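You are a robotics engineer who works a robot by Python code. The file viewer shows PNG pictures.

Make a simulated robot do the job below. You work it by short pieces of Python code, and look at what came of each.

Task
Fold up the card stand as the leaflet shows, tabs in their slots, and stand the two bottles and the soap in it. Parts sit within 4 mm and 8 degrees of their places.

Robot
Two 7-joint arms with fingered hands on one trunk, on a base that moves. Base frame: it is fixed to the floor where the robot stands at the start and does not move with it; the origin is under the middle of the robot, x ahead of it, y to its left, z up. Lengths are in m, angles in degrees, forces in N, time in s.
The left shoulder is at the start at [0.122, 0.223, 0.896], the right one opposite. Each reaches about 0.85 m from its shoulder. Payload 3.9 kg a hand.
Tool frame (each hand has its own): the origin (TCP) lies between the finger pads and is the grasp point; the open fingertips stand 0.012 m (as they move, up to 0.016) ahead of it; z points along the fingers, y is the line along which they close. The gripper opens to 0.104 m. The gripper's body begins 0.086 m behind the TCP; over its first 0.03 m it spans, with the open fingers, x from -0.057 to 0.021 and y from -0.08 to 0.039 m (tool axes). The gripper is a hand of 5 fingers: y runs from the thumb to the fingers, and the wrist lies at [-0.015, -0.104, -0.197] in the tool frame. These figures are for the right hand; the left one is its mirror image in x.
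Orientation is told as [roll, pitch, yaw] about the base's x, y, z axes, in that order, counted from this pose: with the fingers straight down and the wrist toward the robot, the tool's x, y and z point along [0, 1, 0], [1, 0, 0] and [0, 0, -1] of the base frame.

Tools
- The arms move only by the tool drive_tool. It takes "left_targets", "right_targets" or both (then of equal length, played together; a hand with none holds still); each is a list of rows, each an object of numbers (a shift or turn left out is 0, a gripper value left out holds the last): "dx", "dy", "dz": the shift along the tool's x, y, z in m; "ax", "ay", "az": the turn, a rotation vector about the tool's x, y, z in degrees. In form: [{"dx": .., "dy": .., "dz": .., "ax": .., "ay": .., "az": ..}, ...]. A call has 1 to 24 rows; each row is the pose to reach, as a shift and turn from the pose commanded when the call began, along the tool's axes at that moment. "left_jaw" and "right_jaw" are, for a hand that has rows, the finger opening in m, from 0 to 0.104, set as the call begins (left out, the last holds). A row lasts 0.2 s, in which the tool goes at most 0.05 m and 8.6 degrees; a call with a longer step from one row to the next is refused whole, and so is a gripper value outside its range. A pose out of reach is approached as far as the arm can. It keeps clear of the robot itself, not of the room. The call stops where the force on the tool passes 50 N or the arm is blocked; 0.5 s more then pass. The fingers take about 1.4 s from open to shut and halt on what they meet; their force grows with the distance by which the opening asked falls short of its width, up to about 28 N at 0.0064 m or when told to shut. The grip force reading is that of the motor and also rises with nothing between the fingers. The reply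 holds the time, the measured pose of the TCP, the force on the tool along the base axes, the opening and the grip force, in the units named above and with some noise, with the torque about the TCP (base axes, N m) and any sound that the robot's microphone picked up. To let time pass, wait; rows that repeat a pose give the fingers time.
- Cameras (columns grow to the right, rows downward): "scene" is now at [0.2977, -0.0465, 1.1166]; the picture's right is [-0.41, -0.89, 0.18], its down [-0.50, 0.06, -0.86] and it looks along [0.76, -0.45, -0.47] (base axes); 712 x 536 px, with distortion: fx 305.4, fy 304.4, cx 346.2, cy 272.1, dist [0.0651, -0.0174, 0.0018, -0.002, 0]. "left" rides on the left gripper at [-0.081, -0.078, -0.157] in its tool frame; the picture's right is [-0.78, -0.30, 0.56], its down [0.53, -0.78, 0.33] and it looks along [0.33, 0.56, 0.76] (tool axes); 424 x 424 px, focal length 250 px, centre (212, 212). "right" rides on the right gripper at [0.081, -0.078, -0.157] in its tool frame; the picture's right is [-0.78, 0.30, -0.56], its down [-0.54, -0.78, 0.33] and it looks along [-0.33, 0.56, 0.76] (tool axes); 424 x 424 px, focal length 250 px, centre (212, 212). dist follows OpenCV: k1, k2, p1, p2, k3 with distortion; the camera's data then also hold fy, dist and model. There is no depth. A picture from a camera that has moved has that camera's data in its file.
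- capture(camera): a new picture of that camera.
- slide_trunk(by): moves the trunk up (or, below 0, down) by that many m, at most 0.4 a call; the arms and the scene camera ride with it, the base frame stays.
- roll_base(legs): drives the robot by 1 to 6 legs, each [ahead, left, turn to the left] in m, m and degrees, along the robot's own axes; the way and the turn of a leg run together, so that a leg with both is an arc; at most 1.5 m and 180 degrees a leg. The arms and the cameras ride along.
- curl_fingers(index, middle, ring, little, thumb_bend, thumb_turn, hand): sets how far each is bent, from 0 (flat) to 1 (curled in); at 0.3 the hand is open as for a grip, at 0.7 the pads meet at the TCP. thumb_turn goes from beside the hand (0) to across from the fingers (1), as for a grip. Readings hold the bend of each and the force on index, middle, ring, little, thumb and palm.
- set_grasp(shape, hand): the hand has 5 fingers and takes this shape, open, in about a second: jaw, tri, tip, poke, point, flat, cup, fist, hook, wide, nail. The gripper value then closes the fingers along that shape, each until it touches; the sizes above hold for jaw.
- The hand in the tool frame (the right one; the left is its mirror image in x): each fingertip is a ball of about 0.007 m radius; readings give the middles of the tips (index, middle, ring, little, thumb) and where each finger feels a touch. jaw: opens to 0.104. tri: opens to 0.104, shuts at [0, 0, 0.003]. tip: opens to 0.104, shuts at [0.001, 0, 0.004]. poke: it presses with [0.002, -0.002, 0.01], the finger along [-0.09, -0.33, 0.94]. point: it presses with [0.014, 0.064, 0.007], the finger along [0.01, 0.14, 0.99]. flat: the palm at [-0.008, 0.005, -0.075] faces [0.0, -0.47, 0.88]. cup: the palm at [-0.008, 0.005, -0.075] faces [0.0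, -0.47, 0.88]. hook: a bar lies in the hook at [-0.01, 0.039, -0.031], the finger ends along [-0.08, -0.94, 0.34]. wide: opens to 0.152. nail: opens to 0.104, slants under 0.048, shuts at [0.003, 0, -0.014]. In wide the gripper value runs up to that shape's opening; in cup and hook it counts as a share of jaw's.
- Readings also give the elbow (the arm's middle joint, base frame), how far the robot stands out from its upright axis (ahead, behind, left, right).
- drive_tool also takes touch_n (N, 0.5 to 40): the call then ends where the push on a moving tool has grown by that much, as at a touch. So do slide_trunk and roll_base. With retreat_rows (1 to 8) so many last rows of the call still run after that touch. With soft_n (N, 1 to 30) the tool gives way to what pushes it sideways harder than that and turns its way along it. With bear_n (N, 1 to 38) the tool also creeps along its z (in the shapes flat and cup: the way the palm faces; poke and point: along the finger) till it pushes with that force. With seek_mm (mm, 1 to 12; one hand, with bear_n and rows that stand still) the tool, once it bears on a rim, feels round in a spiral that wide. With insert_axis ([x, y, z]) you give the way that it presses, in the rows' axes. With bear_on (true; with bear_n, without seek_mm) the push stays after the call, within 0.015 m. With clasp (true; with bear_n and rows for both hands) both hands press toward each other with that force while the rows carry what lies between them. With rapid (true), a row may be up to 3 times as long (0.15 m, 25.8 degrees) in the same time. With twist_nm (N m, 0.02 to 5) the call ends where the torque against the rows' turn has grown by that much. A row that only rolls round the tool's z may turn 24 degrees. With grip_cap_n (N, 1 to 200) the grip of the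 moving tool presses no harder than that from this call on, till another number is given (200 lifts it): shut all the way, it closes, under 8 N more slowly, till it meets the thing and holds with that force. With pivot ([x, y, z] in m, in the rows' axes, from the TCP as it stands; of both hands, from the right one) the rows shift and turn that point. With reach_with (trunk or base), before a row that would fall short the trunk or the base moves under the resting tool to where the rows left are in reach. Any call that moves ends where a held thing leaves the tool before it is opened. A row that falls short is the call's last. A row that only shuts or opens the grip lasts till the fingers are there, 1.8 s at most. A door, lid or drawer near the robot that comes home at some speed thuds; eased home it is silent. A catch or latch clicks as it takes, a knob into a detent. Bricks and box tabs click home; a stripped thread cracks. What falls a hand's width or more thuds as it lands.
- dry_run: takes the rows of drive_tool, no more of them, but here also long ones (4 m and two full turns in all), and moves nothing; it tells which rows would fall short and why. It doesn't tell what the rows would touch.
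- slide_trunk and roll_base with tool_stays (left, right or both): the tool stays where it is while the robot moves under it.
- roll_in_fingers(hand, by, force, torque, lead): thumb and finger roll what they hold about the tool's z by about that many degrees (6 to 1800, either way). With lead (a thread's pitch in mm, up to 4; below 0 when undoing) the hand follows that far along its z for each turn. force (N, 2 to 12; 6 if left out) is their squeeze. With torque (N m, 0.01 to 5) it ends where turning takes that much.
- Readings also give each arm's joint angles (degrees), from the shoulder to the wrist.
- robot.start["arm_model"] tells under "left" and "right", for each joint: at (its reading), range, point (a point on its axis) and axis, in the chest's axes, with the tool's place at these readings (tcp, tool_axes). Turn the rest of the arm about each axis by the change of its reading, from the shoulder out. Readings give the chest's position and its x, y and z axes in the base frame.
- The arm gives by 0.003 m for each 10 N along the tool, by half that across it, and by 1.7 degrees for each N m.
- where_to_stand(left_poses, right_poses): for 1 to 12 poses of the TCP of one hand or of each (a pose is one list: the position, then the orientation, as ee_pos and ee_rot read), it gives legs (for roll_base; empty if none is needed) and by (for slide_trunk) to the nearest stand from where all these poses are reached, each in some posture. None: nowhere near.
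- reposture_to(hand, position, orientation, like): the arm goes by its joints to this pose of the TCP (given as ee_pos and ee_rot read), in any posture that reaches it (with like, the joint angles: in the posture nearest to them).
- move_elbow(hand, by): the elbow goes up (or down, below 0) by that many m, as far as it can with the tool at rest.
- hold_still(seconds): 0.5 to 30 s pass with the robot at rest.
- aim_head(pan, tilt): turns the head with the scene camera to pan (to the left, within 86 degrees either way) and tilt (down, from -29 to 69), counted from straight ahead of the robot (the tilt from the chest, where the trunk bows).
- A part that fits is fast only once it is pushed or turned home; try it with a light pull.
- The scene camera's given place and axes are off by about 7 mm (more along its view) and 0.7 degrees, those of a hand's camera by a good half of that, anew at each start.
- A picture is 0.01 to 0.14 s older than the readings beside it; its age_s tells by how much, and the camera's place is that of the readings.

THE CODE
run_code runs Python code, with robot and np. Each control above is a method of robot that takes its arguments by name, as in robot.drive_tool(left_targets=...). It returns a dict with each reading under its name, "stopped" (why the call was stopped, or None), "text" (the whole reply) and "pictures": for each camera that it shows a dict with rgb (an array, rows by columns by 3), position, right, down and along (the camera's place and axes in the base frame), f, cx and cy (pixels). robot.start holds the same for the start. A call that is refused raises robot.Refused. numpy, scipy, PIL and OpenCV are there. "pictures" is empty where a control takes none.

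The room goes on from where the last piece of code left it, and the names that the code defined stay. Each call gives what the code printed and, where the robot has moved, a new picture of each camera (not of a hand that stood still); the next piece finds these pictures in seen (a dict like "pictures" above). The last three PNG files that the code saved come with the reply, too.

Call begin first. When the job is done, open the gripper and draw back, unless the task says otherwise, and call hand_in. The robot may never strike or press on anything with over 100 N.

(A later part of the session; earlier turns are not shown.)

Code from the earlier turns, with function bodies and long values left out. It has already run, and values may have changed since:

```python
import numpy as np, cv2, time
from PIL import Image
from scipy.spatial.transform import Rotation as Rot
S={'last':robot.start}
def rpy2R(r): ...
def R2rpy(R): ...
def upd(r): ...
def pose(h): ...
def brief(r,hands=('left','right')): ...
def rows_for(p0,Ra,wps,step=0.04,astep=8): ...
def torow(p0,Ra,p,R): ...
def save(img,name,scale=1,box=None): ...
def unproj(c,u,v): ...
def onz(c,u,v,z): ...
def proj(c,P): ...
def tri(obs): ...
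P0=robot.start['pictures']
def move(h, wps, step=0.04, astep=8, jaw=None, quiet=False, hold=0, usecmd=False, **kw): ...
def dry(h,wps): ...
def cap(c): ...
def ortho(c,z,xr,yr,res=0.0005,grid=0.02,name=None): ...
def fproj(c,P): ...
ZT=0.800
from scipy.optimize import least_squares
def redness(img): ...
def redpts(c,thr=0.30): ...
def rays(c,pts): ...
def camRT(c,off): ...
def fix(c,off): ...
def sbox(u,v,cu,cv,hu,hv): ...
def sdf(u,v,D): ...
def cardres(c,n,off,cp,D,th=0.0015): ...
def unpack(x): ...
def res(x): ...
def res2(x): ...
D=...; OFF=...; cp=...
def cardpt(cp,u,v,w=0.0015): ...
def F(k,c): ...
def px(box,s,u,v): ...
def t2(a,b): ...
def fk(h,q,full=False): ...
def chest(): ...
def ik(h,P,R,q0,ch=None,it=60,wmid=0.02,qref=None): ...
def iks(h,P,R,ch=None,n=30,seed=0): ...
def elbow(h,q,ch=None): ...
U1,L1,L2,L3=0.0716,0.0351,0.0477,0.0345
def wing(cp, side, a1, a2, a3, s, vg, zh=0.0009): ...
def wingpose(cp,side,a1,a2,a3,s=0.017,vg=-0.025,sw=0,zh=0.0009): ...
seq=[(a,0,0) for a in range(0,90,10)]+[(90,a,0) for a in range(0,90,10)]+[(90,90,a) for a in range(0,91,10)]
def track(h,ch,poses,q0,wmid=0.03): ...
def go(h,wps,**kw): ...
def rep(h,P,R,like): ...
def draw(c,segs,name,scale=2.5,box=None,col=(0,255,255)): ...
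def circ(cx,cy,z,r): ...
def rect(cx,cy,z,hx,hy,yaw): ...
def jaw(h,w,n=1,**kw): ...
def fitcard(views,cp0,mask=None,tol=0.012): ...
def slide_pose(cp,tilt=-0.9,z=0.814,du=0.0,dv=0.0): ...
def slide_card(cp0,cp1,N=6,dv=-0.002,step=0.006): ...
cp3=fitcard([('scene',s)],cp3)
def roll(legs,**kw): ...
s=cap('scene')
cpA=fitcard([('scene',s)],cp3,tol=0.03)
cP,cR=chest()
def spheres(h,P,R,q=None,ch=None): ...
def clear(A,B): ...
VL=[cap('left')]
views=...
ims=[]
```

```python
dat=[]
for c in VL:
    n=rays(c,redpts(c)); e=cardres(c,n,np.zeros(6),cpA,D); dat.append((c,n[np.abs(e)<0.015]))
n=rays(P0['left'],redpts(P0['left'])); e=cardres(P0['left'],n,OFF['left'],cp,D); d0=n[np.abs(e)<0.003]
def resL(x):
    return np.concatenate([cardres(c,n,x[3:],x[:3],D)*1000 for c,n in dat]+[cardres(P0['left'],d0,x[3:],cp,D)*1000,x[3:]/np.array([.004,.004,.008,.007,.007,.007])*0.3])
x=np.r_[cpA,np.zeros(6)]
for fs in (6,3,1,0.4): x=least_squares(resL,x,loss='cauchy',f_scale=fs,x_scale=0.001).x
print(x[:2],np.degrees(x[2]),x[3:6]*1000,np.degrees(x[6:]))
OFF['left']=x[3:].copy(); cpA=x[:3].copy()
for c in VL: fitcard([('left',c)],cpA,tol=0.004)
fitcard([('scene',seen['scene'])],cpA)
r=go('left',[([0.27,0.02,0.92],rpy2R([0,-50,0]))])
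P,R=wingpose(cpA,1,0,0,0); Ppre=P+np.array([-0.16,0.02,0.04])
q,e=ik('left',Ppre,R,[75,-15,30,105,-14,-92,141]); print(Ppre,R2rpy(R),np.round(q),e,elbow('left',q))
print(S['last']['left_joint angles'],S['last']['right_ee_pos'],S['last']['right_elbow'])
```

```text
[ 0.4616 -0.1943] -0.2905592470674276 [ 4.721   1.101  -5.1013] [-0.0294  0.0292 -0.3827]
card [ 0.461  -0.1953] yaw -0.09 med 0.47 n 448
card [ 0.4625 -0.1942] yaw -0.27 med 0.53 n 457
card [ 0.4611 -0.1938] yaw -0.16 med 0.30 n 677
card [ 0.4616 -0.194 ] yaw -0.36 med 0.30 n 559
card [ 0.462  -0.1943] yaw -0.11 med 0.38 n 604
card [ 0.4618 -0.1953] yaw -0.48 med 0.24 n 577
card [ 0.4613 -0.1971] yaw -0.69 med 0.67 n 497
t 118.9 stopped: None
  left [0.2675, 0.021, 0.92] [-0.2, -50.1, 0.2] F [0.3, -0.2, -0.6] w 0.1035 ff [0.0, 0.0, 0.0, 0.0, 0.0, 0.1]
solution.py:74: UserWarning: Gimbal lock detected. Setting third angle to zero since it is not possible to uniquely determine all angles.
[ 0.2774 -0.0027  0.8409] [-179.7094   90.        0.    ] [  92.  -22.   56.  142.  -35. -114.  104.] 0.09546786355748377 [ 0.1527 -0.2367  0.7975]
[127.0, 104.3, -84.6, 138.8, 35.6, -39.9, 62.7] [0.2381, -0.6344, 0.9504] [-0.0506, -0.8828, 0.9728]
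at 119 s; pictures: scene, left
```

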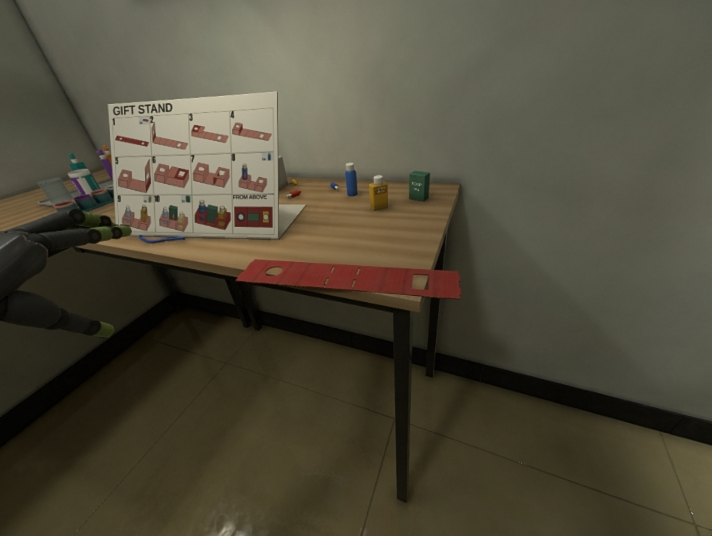

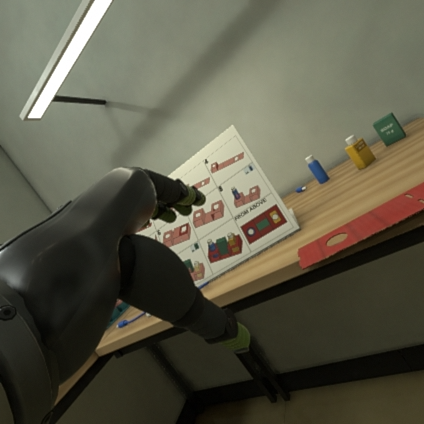

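```python
import warnings; warnings.filterwarnings('ignore')
r=roll([[-0.2,0,0]])
r=upd(robot.set_grasp(shape='tri',hand='left'))
P,R=wingpose(cpA,1,0,0,0); Ppre=P+np.array([-0.2,0.0,0.0])
q,e=ik('left',Ppre,R,[75,-15,30,105,-14,-92,141]); print(Ppre,np.round(q),e,elbow('left',q))
try:
    r=rep('left',Ppre,R,q)
    print(pose('left')[1])
    cpt=cpA+[-0.2,0,0]
    s18=[(a,0,0) for a in range(15,91,15)]+[(90,a,0) for a in range(15,91,15)]+[(90,90,a) for a in range(15,91,15)]
    print(dry('left',[wingpose(cpt,1,*a) for a in s18]))
except robot.Refused as e: print(e)
```

```text
t 121.2 stopped: None
[-0.4618, -0.3527, -0.5] [0.58, 0.457, 0.613, 0.594]
[ 0.2374 -0.0227  0.8009] [ 73. -19.  36. 111. -13. -96. 141.] 2.0152480177567183e-16 [-0.0915 -0.2247  0.7075]
t 128.3 stopped: None
  left [0.2383, -0.023, 0.8] [-40.4, 89.8, 139.3] F [1.0, 0.6, 0.3] w 0.1021 ff [0.0, 0.0, 0.1, 0.0, 0.0, 0.1]
  q [-29.7, 119.5, 45.7, 111.7, -130.5, 42.8, 72.9] elbow [-0.1882, 0.1492, 0.9909]
[[-0.0052 -0.0026  1.    ]
 [-1.      0.0023 -0.0052]
 [-0.0023 -1.     -0.0027]]
left hand would fall short: row 7, 8, 9, 10, 11, 12, 13, 14, 15, 16, 17, 18 (row 7: joint 2, 5 at its end (1 is at the shoulder); short by 0.014 m and 12.0 degrees; another posture of the arm reaches the last pose; with reach_with the robot looks for a place from which the rows are in reach)
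left fingertips at the last pose, as now bent (base frame): [[0.239, -0.228, 0.812], [0.239, -0.229, 0.829], [0.181, -0.163, 0.845], [0.174, -0.162, 0.857], [0.238, -0.11, 0.82]]
at 128 s; pictures: scene, right, left
```

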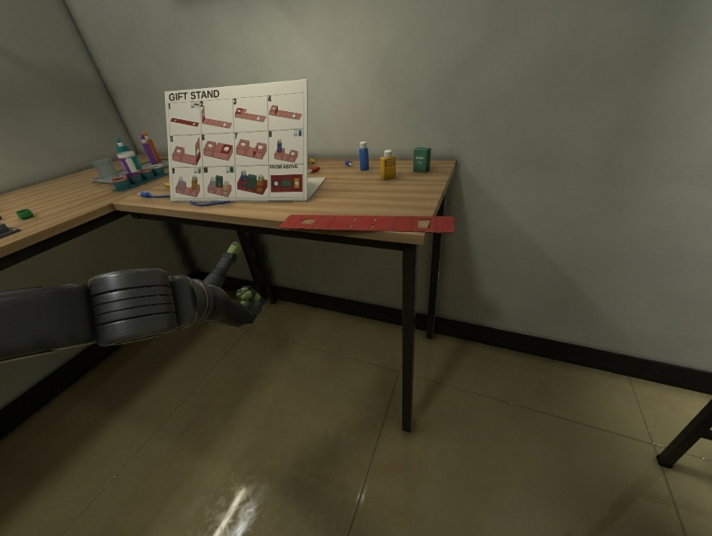

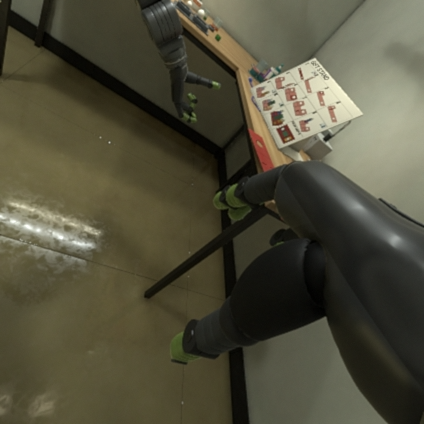

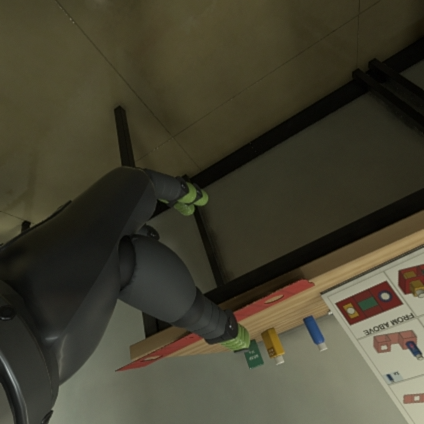

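```python
def psi(h,q,ch):
    cP,cR=ch; pts=cP+fk(h,q,True)[2]@cR.T; s,e,w=pts[1],pts[3],pts[5]
    a=(w-s)/np.linalg.norm(w-s); dn=np.array([0,0,-1.]);dn-=a*(dn@a);dn/=np.linalg.norm(dn)
    out=np.cross(a,dn)*(1 if h=='left' else -1)
    return np.degrees(np.arctan2((e-s)@out,(e-s)@dn))
def ikpsi(h,P,R,ps,q0,ch,it=25):
    cP,cR=ch;Pc=cR.T@(np.array(P)-cP);Rc=cR.T@R;q=np.array(q0,float)
    for i in range(it):
        p,Rr,pts,axs=fk(h,q,True)
        e=np.r_[Pc-p,0.2*Rot.from_matrix(Rc@Rr.T).as_rotvec()]
        J=np.vstack([np.cross(axs,p-pts).T,0.2*axs.T]); p0=psi(h,q,ch)
        g=np.zeros(7)
        for j in range(4): dq=np.zeros(7);dq[j]=0.1; g[j]=(psi(h,q+dq,ch)-p0)/0.1
        J=np.vstack([J,0.2*g]); e=np.r_[e,0.2*np.radians(ps-p0)]
        if np.linalg.norm(e)<1e-4: break
        dq=np.linalg.solve(J.T@J+1e-5*np.eye(7),J.T@e); m=np.abs(dq).max()
        if m>0.3:dq*=0.3/m
        q+=np.degrees(dq)
    return q,np.linalg.norm(e)
ch=chest(); print(ch[0])
s10=[(0,0,0),(30,0,0),(60,0,0),(90,0,0),(90,30,0),(90,60,0),(90,90,0),(90,90,30),(90,90,60),(90,90,90)]
def table(h,side,cpt,ch,q00,pss=(0,15,30,45,60,80),**kw):
    for ps in pss:
        q=np.array(q00,float);print('psi',ps,end=': ')
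        for a in s10:
            q,e=ikpsi(h,*wingpose(cpt,side,*a,**kw),ps,q,ch)
            print('%d|%d,%d,%d%s'%(q[1],q[4],q[5],q[6],'' if e<1e-3 else '!'),end='  ')
        print()
table('left',1,cpt,ch,[73,-19,36,111,-13,-96,141])
```

```text
[-0.3721 -0.353   0.9108]
psi 0: 8|11,-97,173  3|-13,-97,150  -3|-36,-87,130  -8|-55,-70,116  -7|-69,-49,106  -4|-85,-28,101  -1|-134,-6,131  0|-273,-19,250  2|-291,-42,247  4|-305,-63,238  
psi 15: 20|20,-94,185  15|-4,-99,163  8|-29,-94,141  3|-50,-80,124  3|-65,-61,112  6|-79,-40,104  9|-100,-18,104  12|-84,6,69  14|-109,30,75  16|-122,53,66  
psi 30: 32|28,-89,197  27|5,-99,176  19|-20,-99,153  14|-43,-89,133  14|-59,-72,118  16|-73,-52,108  20|-89,-30,102  23|-96,-6,89  26|-111,18,86  28|-120,42,75  
psi 45: 44|35,-82,207  38|15,-97,189  30|-10,-103,165  23|-34,-97,143  23|-53,-83,126  26|-68,-64,113  30|-82,-42,103  34|-86,-18,87  37|-134,7,117  40|-121,31,86  
psi 60: 54|41,-74,218  48|23,-93,202  39|0,-104,179  31|-24,-104,154  30|-45,-92,134  33|-61,-75,118  37|-75,-54,106  43|-81,-31,91  47|-51,-8,43  50|50,-20,-76  
psi 80: 65|46,-62,231  57|33,-84,217  46|14,-101,196  37|-9,-109,171  35|-32,-103,147  38|-51,-89,128  44|-67,-70,112  51|-74,-47,96  57|-69,-23,73  60|6,-11,-19
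at 128 s; pictures: none, as the robot has not moved
```

```python
P,R=wingpose(cpt,1,90,0,0)
q,e=ikpsi('left',P,R,15,[73,0,0,111,-50,-80,124],ch); print(np.round(q),e)
try:
    r=rep('left',P,R,q)
    print(dry('left',[wingpose(cpt,1,*a) for a in s18[6:]]))
    for sw in (0,-15):
        print(dry('left',[wingpose(cpt,1,a,0,0,sw=sw) for a in (75,60,45,30,15,0)]))
        print(dry('left',[wingpose(cpt,1,a,0,0,sw=sw) for a in (75,60,45,30,15,0)]+[wingpose(cpt,1,*a,sw=sw) for a in s18]))
except robot.Refused as e: print(e)
```

```text
[ 62.   3. -21. 111. -50. -81. 124.] 9.703361002859742e-06
t 135.6 stopped: None
  left [0.2374, -0.1226, 0.9019] [-90.1, 0.1, 89.6] F [-0.5, 0.0, 0.1] w 0.1021 ff [0.0, 0.1, 0.0, 0.0, 0.0, 0.0]
  q [143.5, 30.2, -128.0, 112.3, -154.8, 103.9, 29.6] elbow [-0.0783, 0.0202, 1.0259]
left hand would fall short: row 3, 4, 5, 6, 7, 8, 9, 10, 11, 12 (row 3: joint 3, 5 at its end (1 is at the shoulder); short by 0.008 m and 8.0 degrees; another posture of the arm reaches the last pose; with reach_with the robot looks for a place from which the rows are in reach)
left fingertips at the last pose, as now bent (base frame): [[0.239, -0.228, 0.81], [0.24, -0.229, 0.827], [0.181, -0.163, 0.843], [0.174, -0.162, 0.855], [0.238, -0.11, 0.818]]
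every row is in reach
left fingertips at the last pose, as now bent (base frame): [[0.24, -0.014, 0.742], [0.241, -0.031, 0.741], [0.182, -0.047, 0.807], [0.175, -0.059, 0.808], [0.239, -0.023, 0.86]]
left hand would fall short: row 15, 16, 17, 18, 19, 20, 21, 22, 23, 24 (row 15: joint 3, 5 at its end (1 is at the shoulder); short by 0.007 m and 7.0 degrees; another posture of the arm reaches the last pose; with reach_with the robot looks for a place from which the rows are in reach)
left fingertips at the last pose, as now bent (base frame): [[0.239, -0.228, 0.81], [0.24, -0.229, 0.827], [0.181, -0.163, 0.843], [0.174, -0.162, 0.855], [0.238, -0.11, 0.818]]
every row is in reach
left fingertips at the last pose, as now bent (base frame): [[0.242, -0.016, 0.742], [0.238, -0.032, 0.741], [0.177, -0.032, 0.807], [0.167, -0.042, 0.808], [0.239, -0.023, 0.86]]
left hand would fall short: row 17, 18, 19, 20, 21, 22, 23, 24 (row 17: joint 3, 5, 6 at its end (1 is at the shoulder); short by 0.018 m and 16.0 degrees; another posture of the arm reaches the last pose; with reach_with the robot looks for a place from which the rows are in reach)
left fingertips at the last pose, as now bent (base frame): [[0.241, -0.228, 0.811], [0.238, -0.229, 0.827], [0.177, -0.163, 0.828], [0.167, -0.162, 0.838], [0.238, -0.11, 0.818]]
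at 136 s; pictures: scene, left
```

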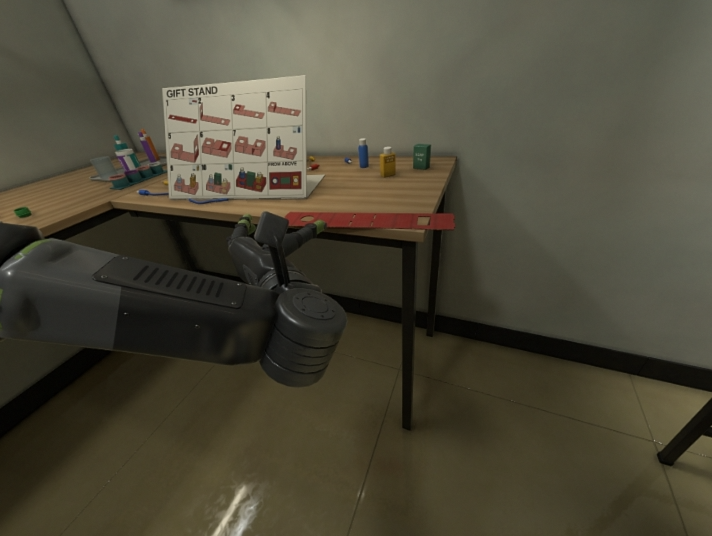

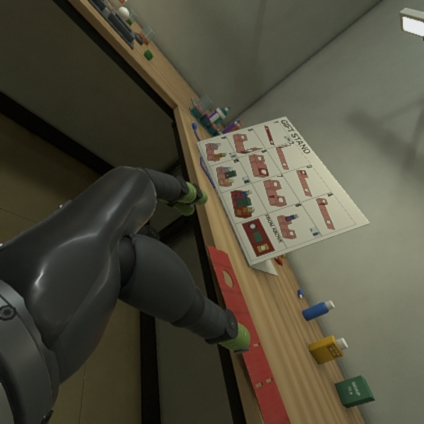

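```python
P,R=wingpose(cpt,1,90,90,20)
q,e=ikpsi('left',P,R,75,[80,40,-70,111,-75,-54,106],chest()); print(np.round(q),e)
try:
    r=rep('left',P,R,q)
except robot.Refused as e: print(e)
```

```text
[ 74.  48. -68. 107. -74. -51. 100.] 3.0583258706939677e-07
it found no way there; nothing moved
at 136 s; pictures: scene
```

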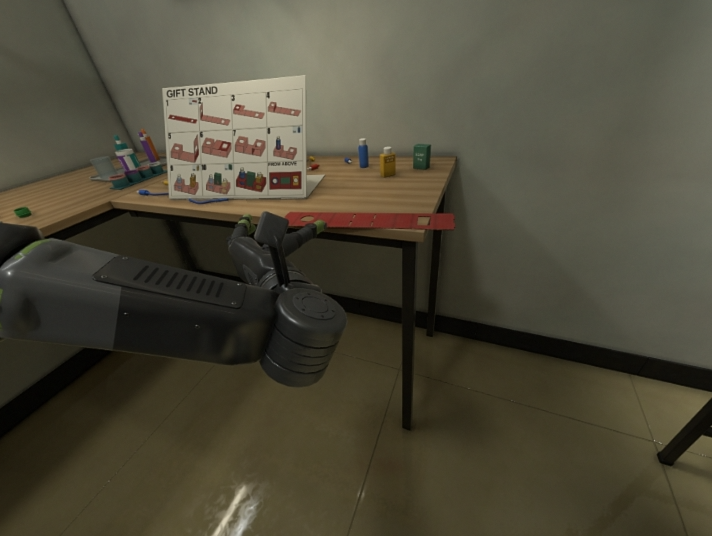

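```python
def qpath(h,qs,n=6):
    cP,cR=chest();out=[];q0=np.array(S['last'][h+'_joint angles'])
    for q1 in qs:
        q1=np.array(q1,float)
        for t in np.linspace(0,1,n+1)[1:]:
            P,R=fk(h,q0+(q1-q0)*t); out.append((cP+cR@P,cR@R))
        q0=q1
    return out
w=qpath('left',[[120,50,-100,112,-100,60,60],[105,55,-90,108,-75,15,80],[95,52,-85,107,-74,-45,95]])
print(np.array([p for p,R in w]))
print(dry('left',w))
```

```text
[[ 0.2361 -0.1199  0.8467]
 [ 0.2282 -0.1257  0.7948]
 [ 0.2137 -0.138   0.7514]
 [ 0.1956 -0.1553  0.7192]
 [ 0.1769 -0.1752  0.6995]
 [ 0.1606 -0.195   0.6925]
 [ 0.1593 -0.2164  0.6914]
 [ 0.1601 -0.2348  0.6949]
 [ 0.1636 -0.2491  0.7023]
 [ 0.1698 -0.2588  0.7125]
 [ 0.1788 -0.263   0.7246]
 [ 0.1903 -0.2614  0.7375]
 [ 0.2053 -0.2667  0.7618]
 [ 0.2181 -0.2663  0.7868]
 [ 0.2286 -0.2603  0.8117]
 [ 0.2362 -0.2489  0.8356]
 [ 0.2409 -0.2325  0.8574]
 [ 0.2422 -0.2115  0.8765]]
left hand would fall short: row 13, 14, 15, 16, 17, 18 (row 13: joint 3, 6 at its end (1 is at the shoulder); short by 0.012 m and 161.0 degrees; another posture of the arm reaches the last pose; with reach_with the robot looks for a place from which the rows are in reach)
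left fingertips at the last pose, as now bent (base frame): [[0.238, -0.255, 0.915], [0.239, -0.242, 0.926], [0.188, -0.184, 0.881], [0.181, -0.174, 0.887], [0.25, -0.173, 0.83]]
at 136 s; pictures: scene
```

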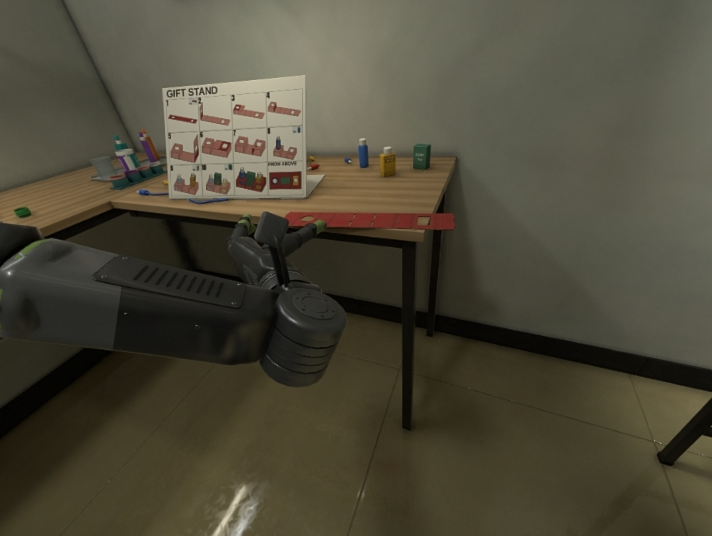

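```python
def dry(h,wps):
    p0,Ra=pose(h); rows=[];prev=np.zeros(3)
    for p,R in wps:
        d=torow(p0,Ra,np.array(p,float),R); a=np.array([d['ax'],d['ay'],d['az']]); n=np.linalg.norm(a)
        if n>1e-6:
            b=a*(n-360)/n
            if np.linalg.norm(b-prev)<np.linalg.norm(a-prev): a=b
        d.update(ax=float(a[0]),ay=float(a[1]),az=float(a[2])); prev=a; rows.append(d)
    return robot.dry_run(**{h+'_targets':rows})['text'].split('\n')[0]
def jq(h): print('  q',S['last'][h+'_joint angles'],'elbow',S['last'][h+'_elbow'],'psi %.0f'%psi(h,np.array(S['last'][h+'_joint angles']),chest()))
r=go('left',w[:6]); jq('left')
r=go('left',w[6:12]); jq('left')
```

```text
t 139.7 stopped: None
  left [0.1583, -0.1939, 0.6911] [25.7, 56.7, -166.2] F [-0.3, -0.2, 1.1] w 0.1021 ff [0.0, 0.0, 0.0, 0.0, 0.1, 0.1]
  q [117.4, 50.8, -96.8, 112.7, -101.1, 61.8, 59.9] elbow [-0.1113, 0.1084, 0.9055] psi 94
t 142.7 stopped: None
  left [0.192, -0.2614, 0.7378] [66.7, 1.5, -110.7] F [0.2, 1.1, -0.3] w 0.1021 ff [0.1, 0.0, 0.0, 0.0, 0.0, 0.0]
  q [98.7, 55.0, -81.5, 108.0, -79.6, 19.4, 82.2] elbow [-0.1376, 0.124, 0.8418] psi 86
at 143 s; pictures: scene, left
```

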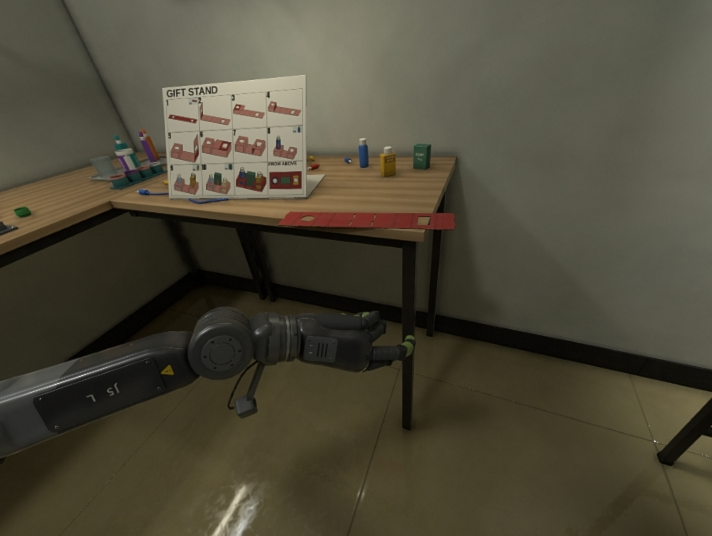

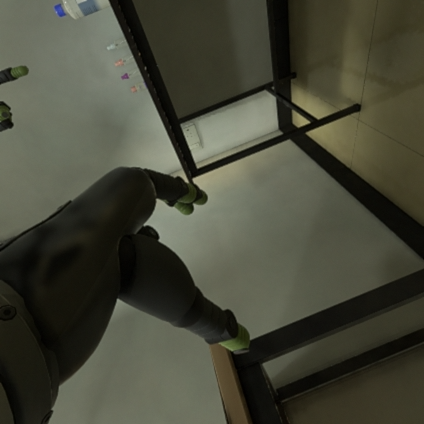

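```python
r=go('left',qpath('left',[[85,50,-72,107,-76,-48,95]],8)); jq('left')
r=go('left',[wingpose(cpt,1,90,90,0)]); jq('left')
r=upd(robot.move_elbow(hand='left',by=-0.15)); brief(r,('left',)); jq('left')
back=[wingpose(cpt,1,*a) for a in ([(90,a,0) for a in (75,60,45,30,15,0)]+[(a,0,0) for a in (75,60,45,30,15,0)])]
print(dry('left',back))
print(dry('left',[wingpose(cpt,1,*a) for a in s18[12:]]))
```

```text
t 146.9 stopped: None
  left [0.2392, -0.1913, 0.897] [107.3, -58.0, -104.2] F [-0.4, -0.4, 0.6] w 0.1021 ff [0.0, 0.0, 0.0, 0.0, 0.0, 0.1]
  q [75.2, 47.4, -59.0, 107.4, -79.4, -40.9, 92.6] elbow [-0.1464, 0.0992, 0.7547] psi 70
t 148.4 stopped: None
  left [0.2373, -0.1885, 0.8371] [-57.2, -89.9, 56.8] F [-0.3, -0.7, 0.8] w 0.1021 ff [0.0, 0.1, 0.0, 0.1, 0.0, 0.0]
  q [65.5, 39.1, -56.3, 106.7, -74.0, -56.5, 106.7] elbow [-0.1535, 0.0625, 0.7026] psi 62
t 150.3 stopped: None
  left [0.2374, -0.1886, 0.8371] [-24.7, -89.9, 24.1] F [0.4, -0.8, -0.4] w 0.1021 ff [0.1, 0.0, 0.1, 0.1, 0.0, 0.0]
  q [41.4, 4.2, -10.5, 106.8, -104.8, -11.6, 105.7] elbow [-0.2185, -0.1086, 0.5888] psi 8
every row is in reach
every row is in reach
at 150 s; pictures: scene, left
```

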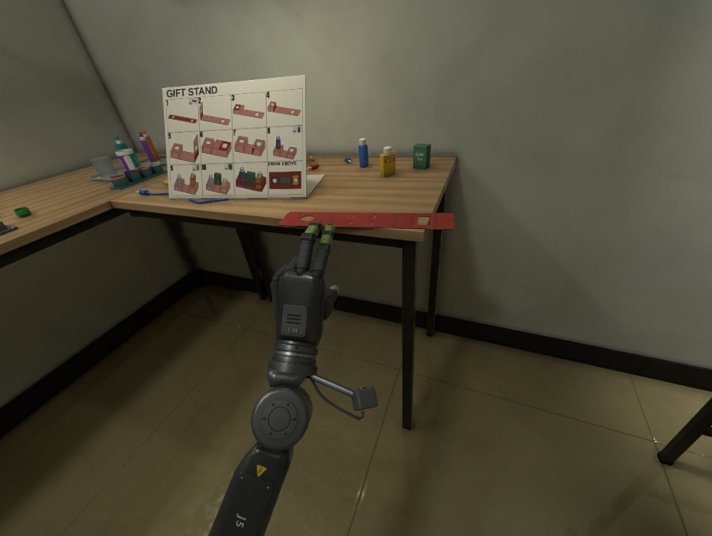

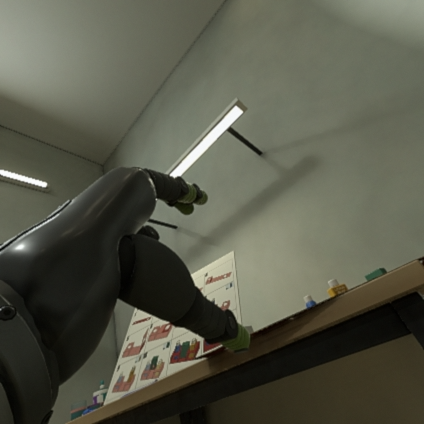

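```python
r=go('left',back[:6],jaw=0.0); jq('left')
r=go('left',back[6:]); jq('left'); print(r['left_fingertips'],r['left_bend'])
print(dry('left',[wingpose(cpt,1,*a) for a in s18]))
def err(h,P,R):
    p,Rm=pose(h); return np.round((p-P)*1000,1),np.round(np.degrees(Rot.from_matrix(Rm@R.T).as_rotvec()),1)
for i in range(0,18,2):
    r=move('left',[wingpose(cpt,1,*a) for a in s18[i:i+2]],astep=4,quiet=True)
    print(s18[i+1],r['stopped'],*err('left',*wingpose(cpt,1,*s18[i+1])),r['left_wrist_force'],end='');jq('left')
```

```text
t 153.1 stopped: None
  left [0.2373, -0.1221, 0.9009] [-90.0, 0.3, 89.7] F [-0.5, -1.4, -1.1] w 0.0168 ff [0.0, 0.0, 0.0, 0.0, 0.0, 0.0]
  q [61.2, -0.7, -16.9, 112.0, -51.8, -77.5, 121.1] elbow [-0.1256, -0.1432, 0.6478] psi 10
t 156.3 stopped: None
  left [0.2373, -0.0216, 0.8007] [-8.8, 89.8, 171.0] F [-1.1, -0.5, -0.3] w 0.0001 ff [0.0, 0.0, 0.1, 0.1, 0.0, 0.1]
  q [64.9, -0.8, 18.9, 112.1, 3.1, -100.6, 161.9] elbow [-0.1072, -0.129, 0.6571] psi -13
[[-0.0084, 0.0018, 0.0041], [0.009, 0.0005, 0.0023], [0.0254, -0.0044, -0.0656], [0.0373, -0.006, -0.0703], [0.0, 0.0006, 0.0009]] [0.71, 0.72, 1.0, 1.0, 0.75, 1.0]
every row is in reach
(30, 0, 0) None [ 0.4 -1.7  1.3] [0.1 0.3 0.1] [0.0, -0.5, -0.7]  q [66.4, 7.1, 0.7, 114.0, -10.8, -99.9, 154.5] elbow [-0.104, -0.0921, 0.6681] psi 5
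(60, 0, 0) None [-0.8  0.8 -1.6] [ 0.1 -0.3  0.2] [-0.1, 0.5, -1.1]  q [67.9, 13.0, -17.0, 114.3, -25.7, -97.3, 145.6] elbow [-0.0994, -0.0619, 0.6776] psi 21
(90, 0, 0) None [-1.1  0.2  1.3] [-0.1 -0.3 -0.4] [-0.5, -0.3, -0.3]  q [70.2, 18.4, -34.3, 112.7, -39.2, -93.4, 136.5] elbow [-0.1, -0.0413, 0.6858] psi 36
(90, 30, 0) None [ 1.1  0.6 -1.1] [0.1 0.3 0.2] [0.2, -0.2, -0.2]  q [71.1, 25.6, -48.2, 110.3, -50.6, -86.4, 127.2] elbow [-0.1065, -0.0034, 0.697] psi 49
(90, 60, 0) None [-0.3 -0.2  0.2] [-0.1 -0.2  0.2] [-0.3, -0.6, 0.9]  q [72.3, 33.7, -59.8, 108.1, -61.3, -76.7, 118.7] elbow [-0.1176, 0.0352, 0.7127] psi 61
(90, 90, 0) None [-1.2  0.4 -0.8] [ 0.1 -0.1 -0.3] [-0.2, -0.3, -0.1]  q [74.2, 43.1, -68.4, 107.0, -70.3, -64.3, 109.8] elbow [-0.1402, 0.0795, 0.7372] psi 72
(90, 90, 30) None [0.2 0.7 1.2] [-0.   0.3  0.2] [-0.3, -0.9, 0.3]  q [81.5, 52.3, -75.6, 108.5, -72.0, -48.9, 95.9] elbow [-0.1521, 0.1154, 0.784] psi 82
(90, 90, 60) None [-0.6 -0.8 -0.6] [-0.2  0.  -0.4] [0.1, -0.8, -0.3]  q [90.0, 59.4, -80.7, 110.1, -70.6, -29.6, 78.6] elbow [-0.1658, 0.1417, 0.8234] psi 87
(90, 90, 90) None [1.  0.1 0.3] [ 0.1 -0.1 -0. ] [-0.1, 0.5, 0.3]  q [113.4, 62.7, -100.2, 112.2, -40.5, -16.2, 37.3] elbow [-0.1674, 0.1526, 0.8899] psi 96
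at 175 s; pictures: scene, left
```

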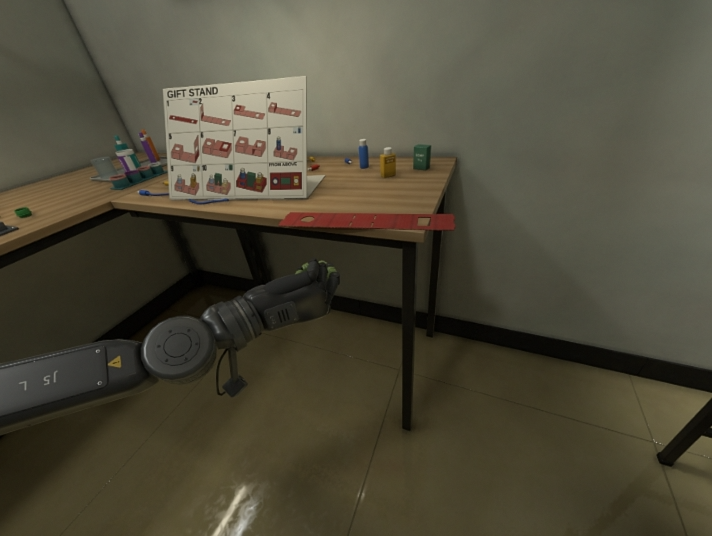

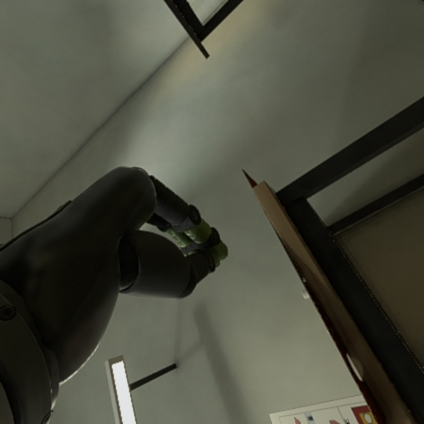

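```python
r=go('left',[wingpose(cpt,1,90,90,a) for a in (75,60,45,30,15,0)],jaw=0.035); jq('left')
r=upd(robot.move_elbow(hand='left',by=-0.10)); jq('left')
r=go('left',back[:6]); jq('left')
r=go('left',back[6:]); jq('left')
P,R=wingpose(cpt,1,0,0,0,s=0.015)
r=go('left',[(P+[-0.05,0,0],R)],hold=1); jq('left'); print(r['left_fingertips'])
r=upd(robot.set_grasp(shape='poke',hand='right'))
r=roll([[0.2,0,0]]); print(pose('left')[0])
```

```text
t 177.8 stopped: None
  left [0.2367, -0.1895, 0.8352] [163.3, -89.8, -163.5] F [-0.2, 0.0, 0.7] w 0.0358 ff [0.0, 0.0, 0.1, 0.0, 0.0, 0.1]
  q [72.1, 41.9, -65.7, 106.6, -71.4, -62.9, 108.9] elbow [-0.138, 0.0718, 0.7282] psi 70
  q [50.5, 26.5, -33.7, 106.6, -84.2, -38.0, 101.8] elbow [-0.1874, 0.0064, 0.6327] psi 39
t 181.9 stopped: None
  left [0.2376, -0.1216, 0.9016] [-89.8, 0.5, 89.6] F [0.5, 0.3, 0.6] w 0.0358 ff [0.0, 0.0, 0.0, 0.0, 0.0, 0.0]
  q [67.0, 12.5, -28.3, 112.4, -43.3, -89.2, 131.0] elbow [-0.106, -0.0683, 0.6691] psi 28
t 185.0 stopped: None
  left [0.2369, -0.0232, 0.8009] [31.6, 89.9, -148.5] F [0.1, 0.4, -0.9] w 0.0358 ff [0.0, 0.0, 0.0, 0.1, 0.0, 0.0]
  q [64.9, -1.3, 19.1, 112.1, 2.6, -100.3, 161.8] elbow [-0.1063, -0.13, 0.6573] psi -13
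t 185.9 stopped: None
  left [0.1866, -0.0243, 0.8005] [-124.2, 89.8, 55.6] F [-0.1, -0.3, -0.1] w 0.0358 ff [0.0, 0.0, 0.1, 0.0, 0.0, 0.0]
  q [60.4, -1.5, 20.2, 122.9, 4.4, -106.6, 161.4] elbow [-0.125, -0.1345, 0.6395] psi -13
[[-0.0094, 0.0257, 0.0042], [0.0085, 0.0247, 0.0039], [0.025, -0.0073, -0.0551], [0.0364, -0.0081, -0.0619], [0.0001, -0.0253, 0.0029]]
t 189.0 stopped: None
[-0.2637, -0.3525, -0.3] [0.663, 0.456, 0.362, 0.596]
[ 0.3899 -0.0248  0.8005]
at 189 s; pictures: scene, right, left
```

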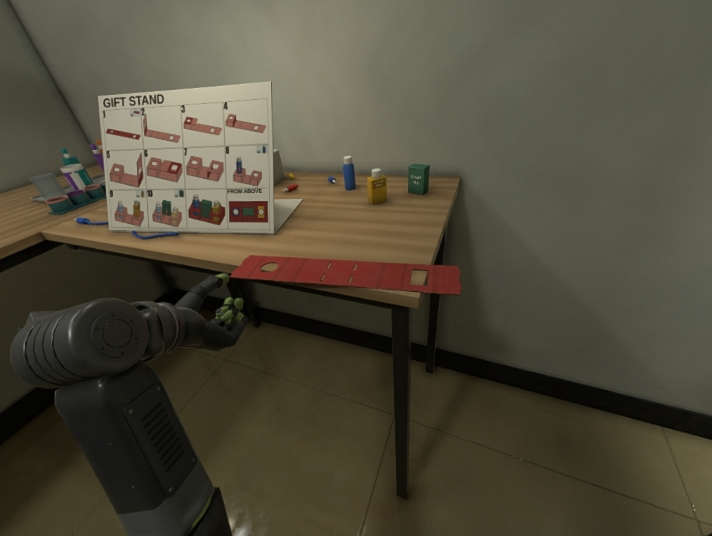

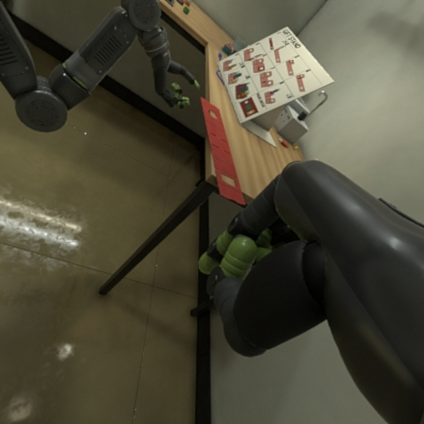

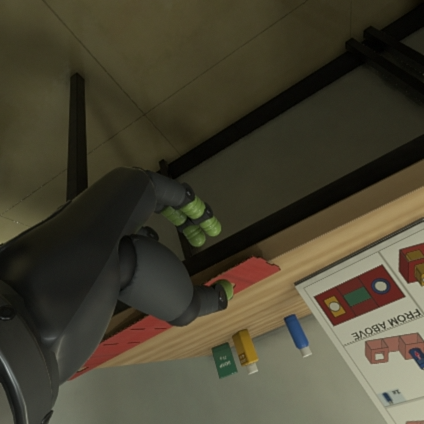

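```python
Rh=rpy2R([20,-20,50]); Ph=cardpt(cpA,-0.05,0.005); Ph[2]=0.835
r=go('right',[([0.38,-0.42,0.93],rpy2R([10,-20,55])),(Ph+[0,0,0.03],Rh),(Ph,Rh)],hold=3); jq('right')
c=cap('right'); l=cap('left'); s=cap('scene')
a=fitcard([('right',c)],cpA); b=fitcard([('left',l)],a,tol=0.006); fitcard([('scene',s)],a)
save(c['rgb'],'a.png',2)
```

```text
t 193.2 stopped: None
  right [0.4668, -0.2446, 0.8359] [19.8, -20.0, 50.0] F [-0.6, 0.2, -0.1] w 0.0 ff [0.0, 0.1, 0.1, 0.0, 0.0, 0.0]
  q [125.0, 8.3, -96.4, 50.8, 136.6, -41.4, -20.1] elbow [0.1845, -0.6064, 0.9534] psi 99
card [ 0.4604 -0.1954] yaw -0.71 med 0.28 n 686
card [ 0.4656 -0.1926] yaw -0.82 med 0.50 n 150
card [ 0.4603 -0.1975] yaw -0.62 med 0.57 n 531
at 193 s; pictures: scene, right, left, a.png
```

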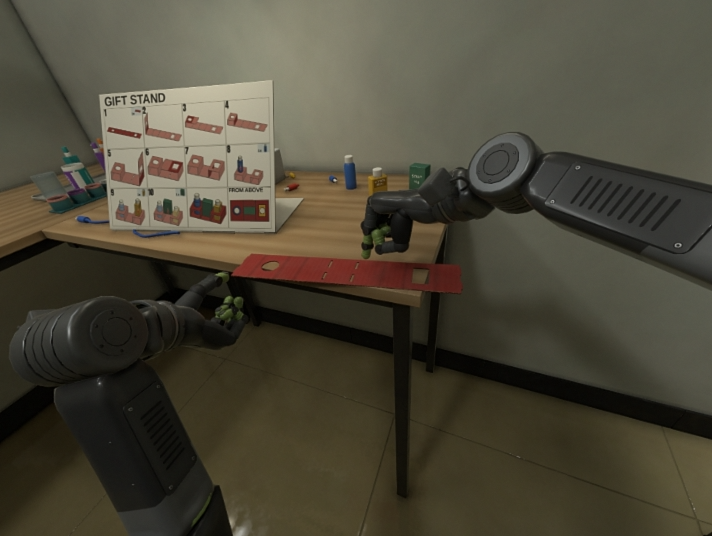

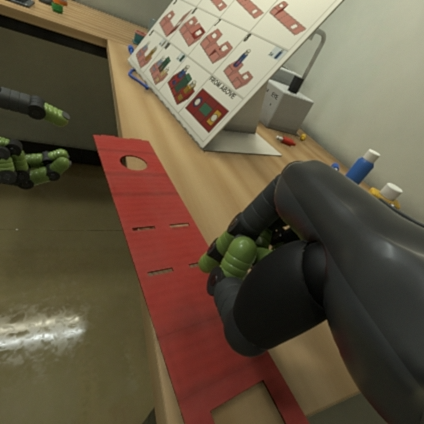

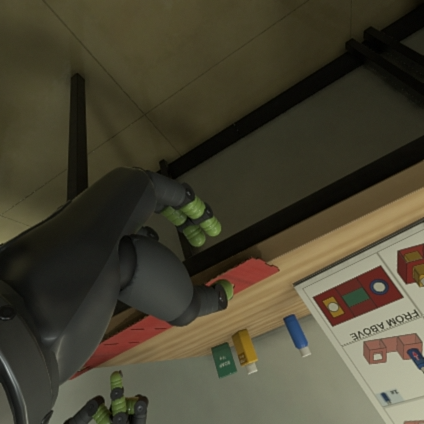

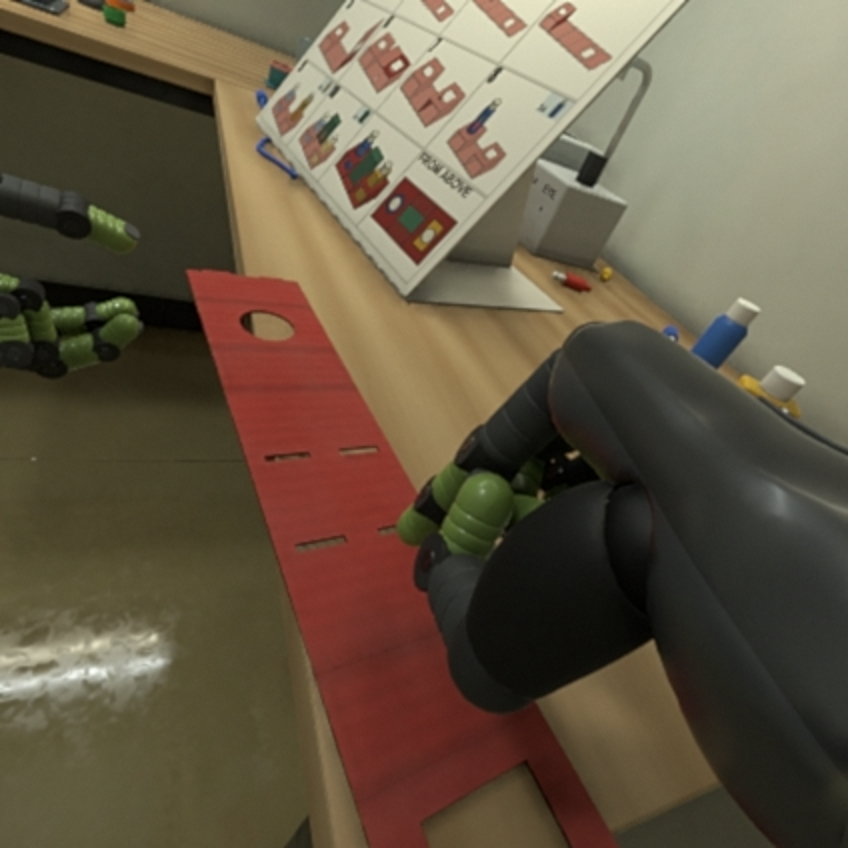

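```python
cpA=np.array([0.4608,-0.1950,np.radians(-0.55)])
Ph=cardpt(cpA,-0.052,0.003); Ph[2]=0.818
r=move('right',[(Ph,Rh)],step=0.006)
r=move('right',[(Ph-[0,0,0.014],Rh)],step=0.0012,touch_n=3)
r=upd(robot.drive_tool(right_targets=[{}]*6,bear_n=8,bear_on=True)); brief(r,('right',)); print(r['right_fingertips'],r.get('right_touch'))
c=cap('right'); cpA2=fitcard([('right',c)],cpA)
SG=0.015
P,R=wingpose(cpA,1,0,0,0,s=SG)
r=go('left',[(P+[-0.025,0,0],R),(P,R)],step=0.006,touch_n=3,hold=2); print(err('left',P,R)); brief(r,('right',))
def cardsegs(cp,aA=(0,0,0),aB=(0,0,0),zh=0.0009):
    hw=0.0353; segs=[np.array([cardpt(cp,u,v,0.0018) for u,v in ((U1,hw),(U1,-hw),(-U1,-hw),(-U1,hw),(U1,hw))])]
    for side,a in ((1,aA),(-1,aB)):
        ev=np.array([np.cos(cp[2]),np.sin(cp[2]),0]);eu=np.array([-np.sin(cp[2]),np.cos(cp[2]),0])*side;ez=np.array([0,0,1.])
        dd=lambda t: eu*np.cos(np.radians(t))+ez*np.sin(np.radians(t))
        p=np.array([cp[0],cp[1],ZT+zh])+eu*U1; t=0
        for L,ai in zip((L1,L2,L3),a):
            t+=ai; q=p+dd(t)*L; segs.append(np.array([p+ev*hw,q+ev*hw,q-ev*hw,p-ev*hw])); p=q
        for sg in (1,-1):
            segs.append(np.array([p+ev*sg*0.0098,p+ev*sg*0.0098+dd(t)*0.002,p+ev*sg*0.0262+dd(t)*0.002,p+ev*sg*0.0262]))
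            segs.append(np.array([cardpt(cp,side*0.02385+a_*0.002,sg*0.018+b_*0.0102,0.0018) for a_,b_ in ((1,1),(1,-1),(-1,-1),(-1,1),(1,1))]))
    return segs
def tips(h):
    p,R=pose(h); return [np.array([p+R@np.array(t)]) for t in S['last'][h+'_fingertips']]
c=F('right',cap('right')); l=F('left',cap('left'))
_=draw(c,cardsegs(cpA)+tips('left'),'a.png',4,(20,60,260,300))
_=draw(l,cardsegs(cpA)+tips('left'),'b.png',4,(100,150,340,360))
```

```text
t 194.4 stopped: None
  right [0.4633, -0.2458, 0.8182] [19.8, -20.0, 50.0] F [-0.4, 0.6, -0.4] w 0.0 ff [0.1, 0.0, 0.0, 0.1, 0.0, 0.0]
t 196.9 stopped: stopped in row 10 (right hand): the force on the tool changed by as much as was asked; the commanded pose now lies on the row's line, as far along as the tool got
  right [0.4626, -0.2474, 0.8113] [19.9, -20.1, 50.1] F [-0.6, 0.0, 2.2] w 0.0 ff [2.1, 0.0, 0.0, 0.1, 0.0, 0.0]
t 198.6 stopped: None
  right [0.4625, -0.2475, 0.811] [20.3, -20.2, 49.7] F [0.1, -0.9, 8.5] w 0.0 ff [8.2, 0.1, 0.0, 0.0, 0.0, 0.0]
[[0.0021, -0.0001, 0.0035], [-0.0093, -0.0042, -0.0464], [-0.0247, -0.0066, -0.055], [-0.0377, -0.0095, -0.0624], [0.0058, -0.0037, -0.0411]] [[-0.0034, 0.0028, 0.0104], None, None, None, None]
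card [ 0.4589 -0.1979] yaw -0.80 med 0.35 n 816
t 202.0 stopped: None
  left [0.4379, -0.0243, 0.8019] [-124.0, 90.0, 55.4] F [1.3, 1.1, -0.3] w 0.0358 ff [0.1, 0.0, 0.0, 0.0, 0.0, 0.0]
(array([0.5, 1.1, 1. ]), array([ 0. , -0. , -0.1]))
t 202.0 stopped: None
  right [0.4636, -0.2447, 0.81] [20.3, -20.2, 49.7] F [0.8, 1.7, 8.2] w 0.0 ff [8.3, 0.0, 0.0, 0.0, 0.0, 0.1]
at 202 s; pictures: scene, right, left, a.png, b.png
```

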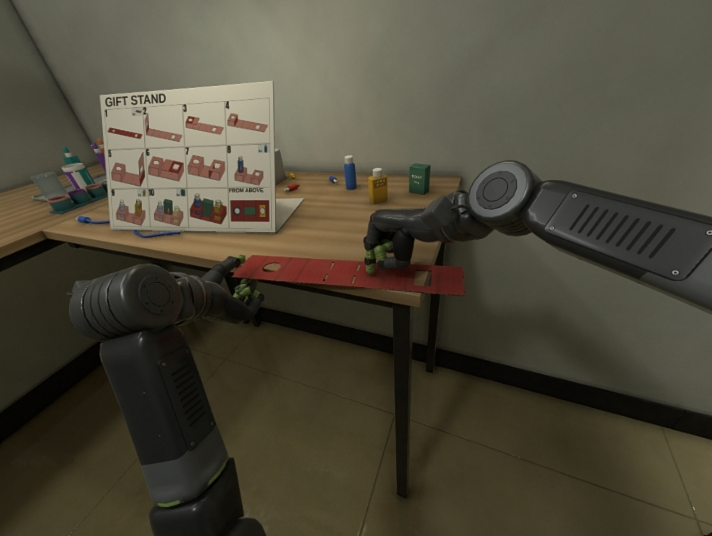

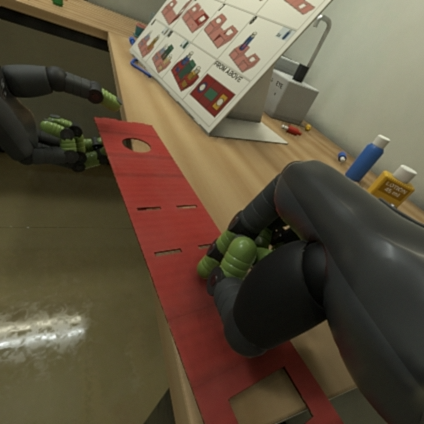

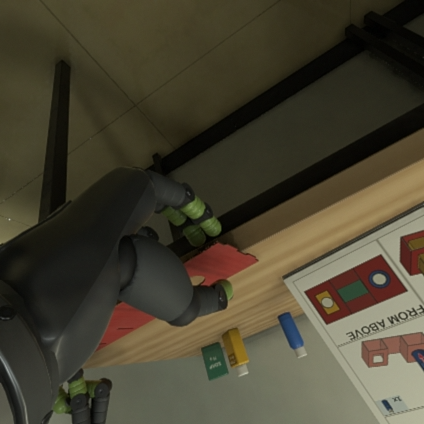

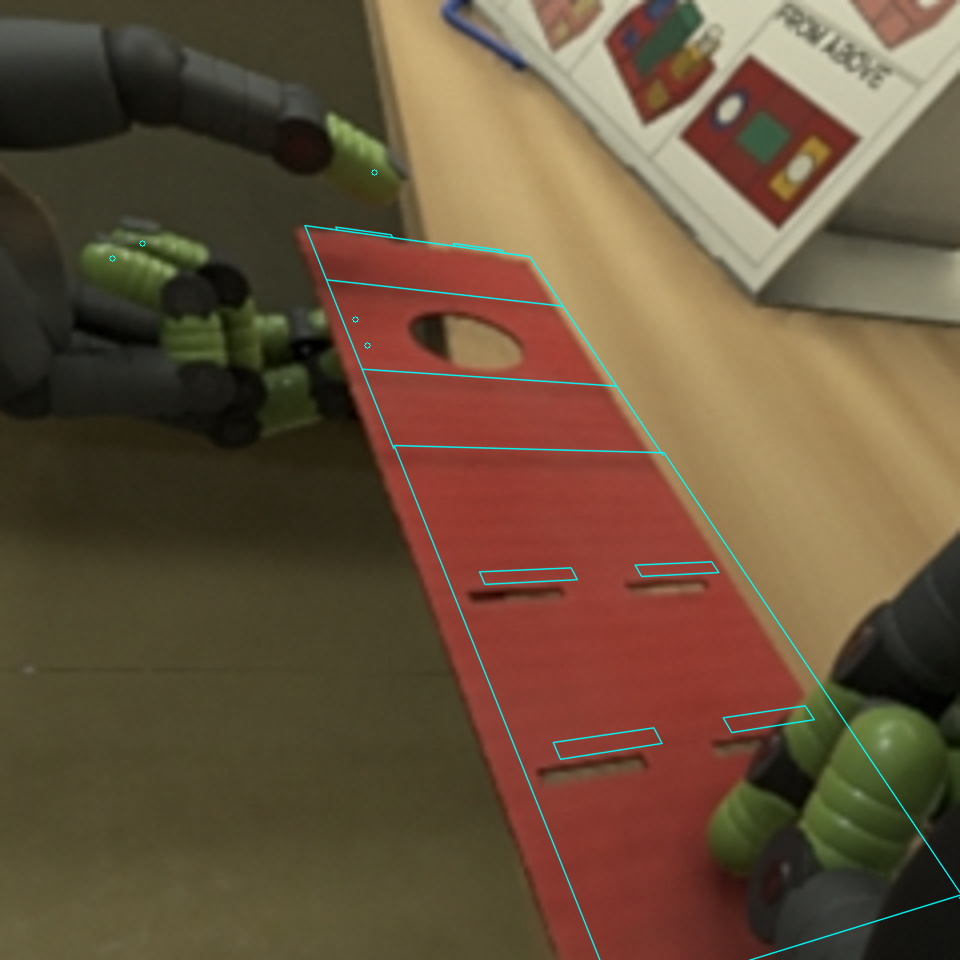

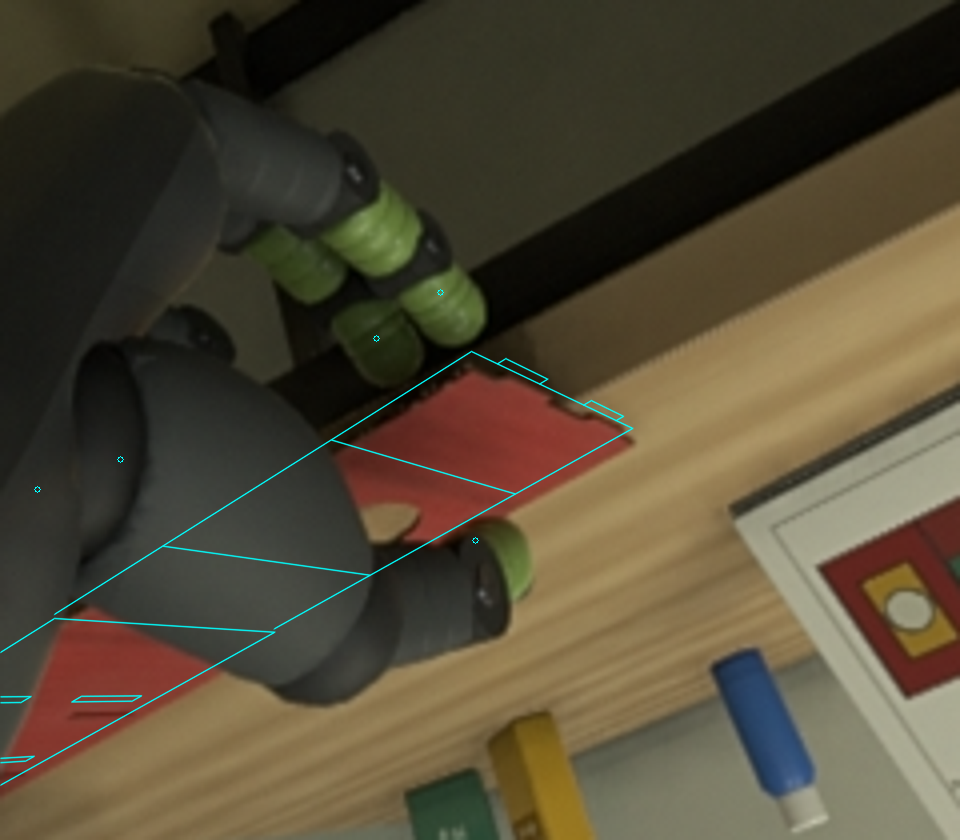

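```python
r=upd(robot.drive_tool(left_targets=[{}]*4,left_jaw=0.0,grip_cap_n=14)); brief(r)
print(r['left_fingertips'],r.get('left_touch'),r.get('left_mean force'),r['left_wrist_torque'])
cr=cap('right'); c=F('right',cr); l=F('left',cap('left'))
cpA2=fitcard([('right',cr)],cpA)
_=draw(c,cardsegs(cpA2)+tips('left'),'a.png',4,(20,60,260,300))
_=draw(l,cardsegs(cpA)+tips('left'),'b.png',5,(130,170,300,330))
```

```text
t 204.8 stopped: None
  left [0.4373, -0.0264, 0.8026] [-124.3, 89.9, 54.9] F [0.0, 1.4, -0.1] w 0.0 ff [6.4, 7.1, 0.0, 0.0, 13.4, 0.1]
  right [0.4634, -0.245, 0.81] [20.3, -20.2, 49.7] F [-0.7, -1.0, 7.5] w 0.0 ff [8.3, 0.1, 0.1, 0.1, 0.1, 0.1]
[[-0.0079, 0.0031, 0.0033], [0.0075, 0.0021, 0.0037], [0.0247, -0.0053, -0.0653], [0.0353, -0.0057, -0.0702], [-0.0001, -0.009, 0.0026]] [[-0.0077, -0.0032, 0.0042], [0.0077, -0.0014, 0.0042], None, None, [0.0002, -0.0024, 0.0024]] [0.1, 0.27, 0.05] [-0.02, -0.02, 0.01]
card [ 0.4554 -0.1998] yaw -0.69 med 0.34 n 765
at 205 s; pictures: scene, left, a.png, b.png
```

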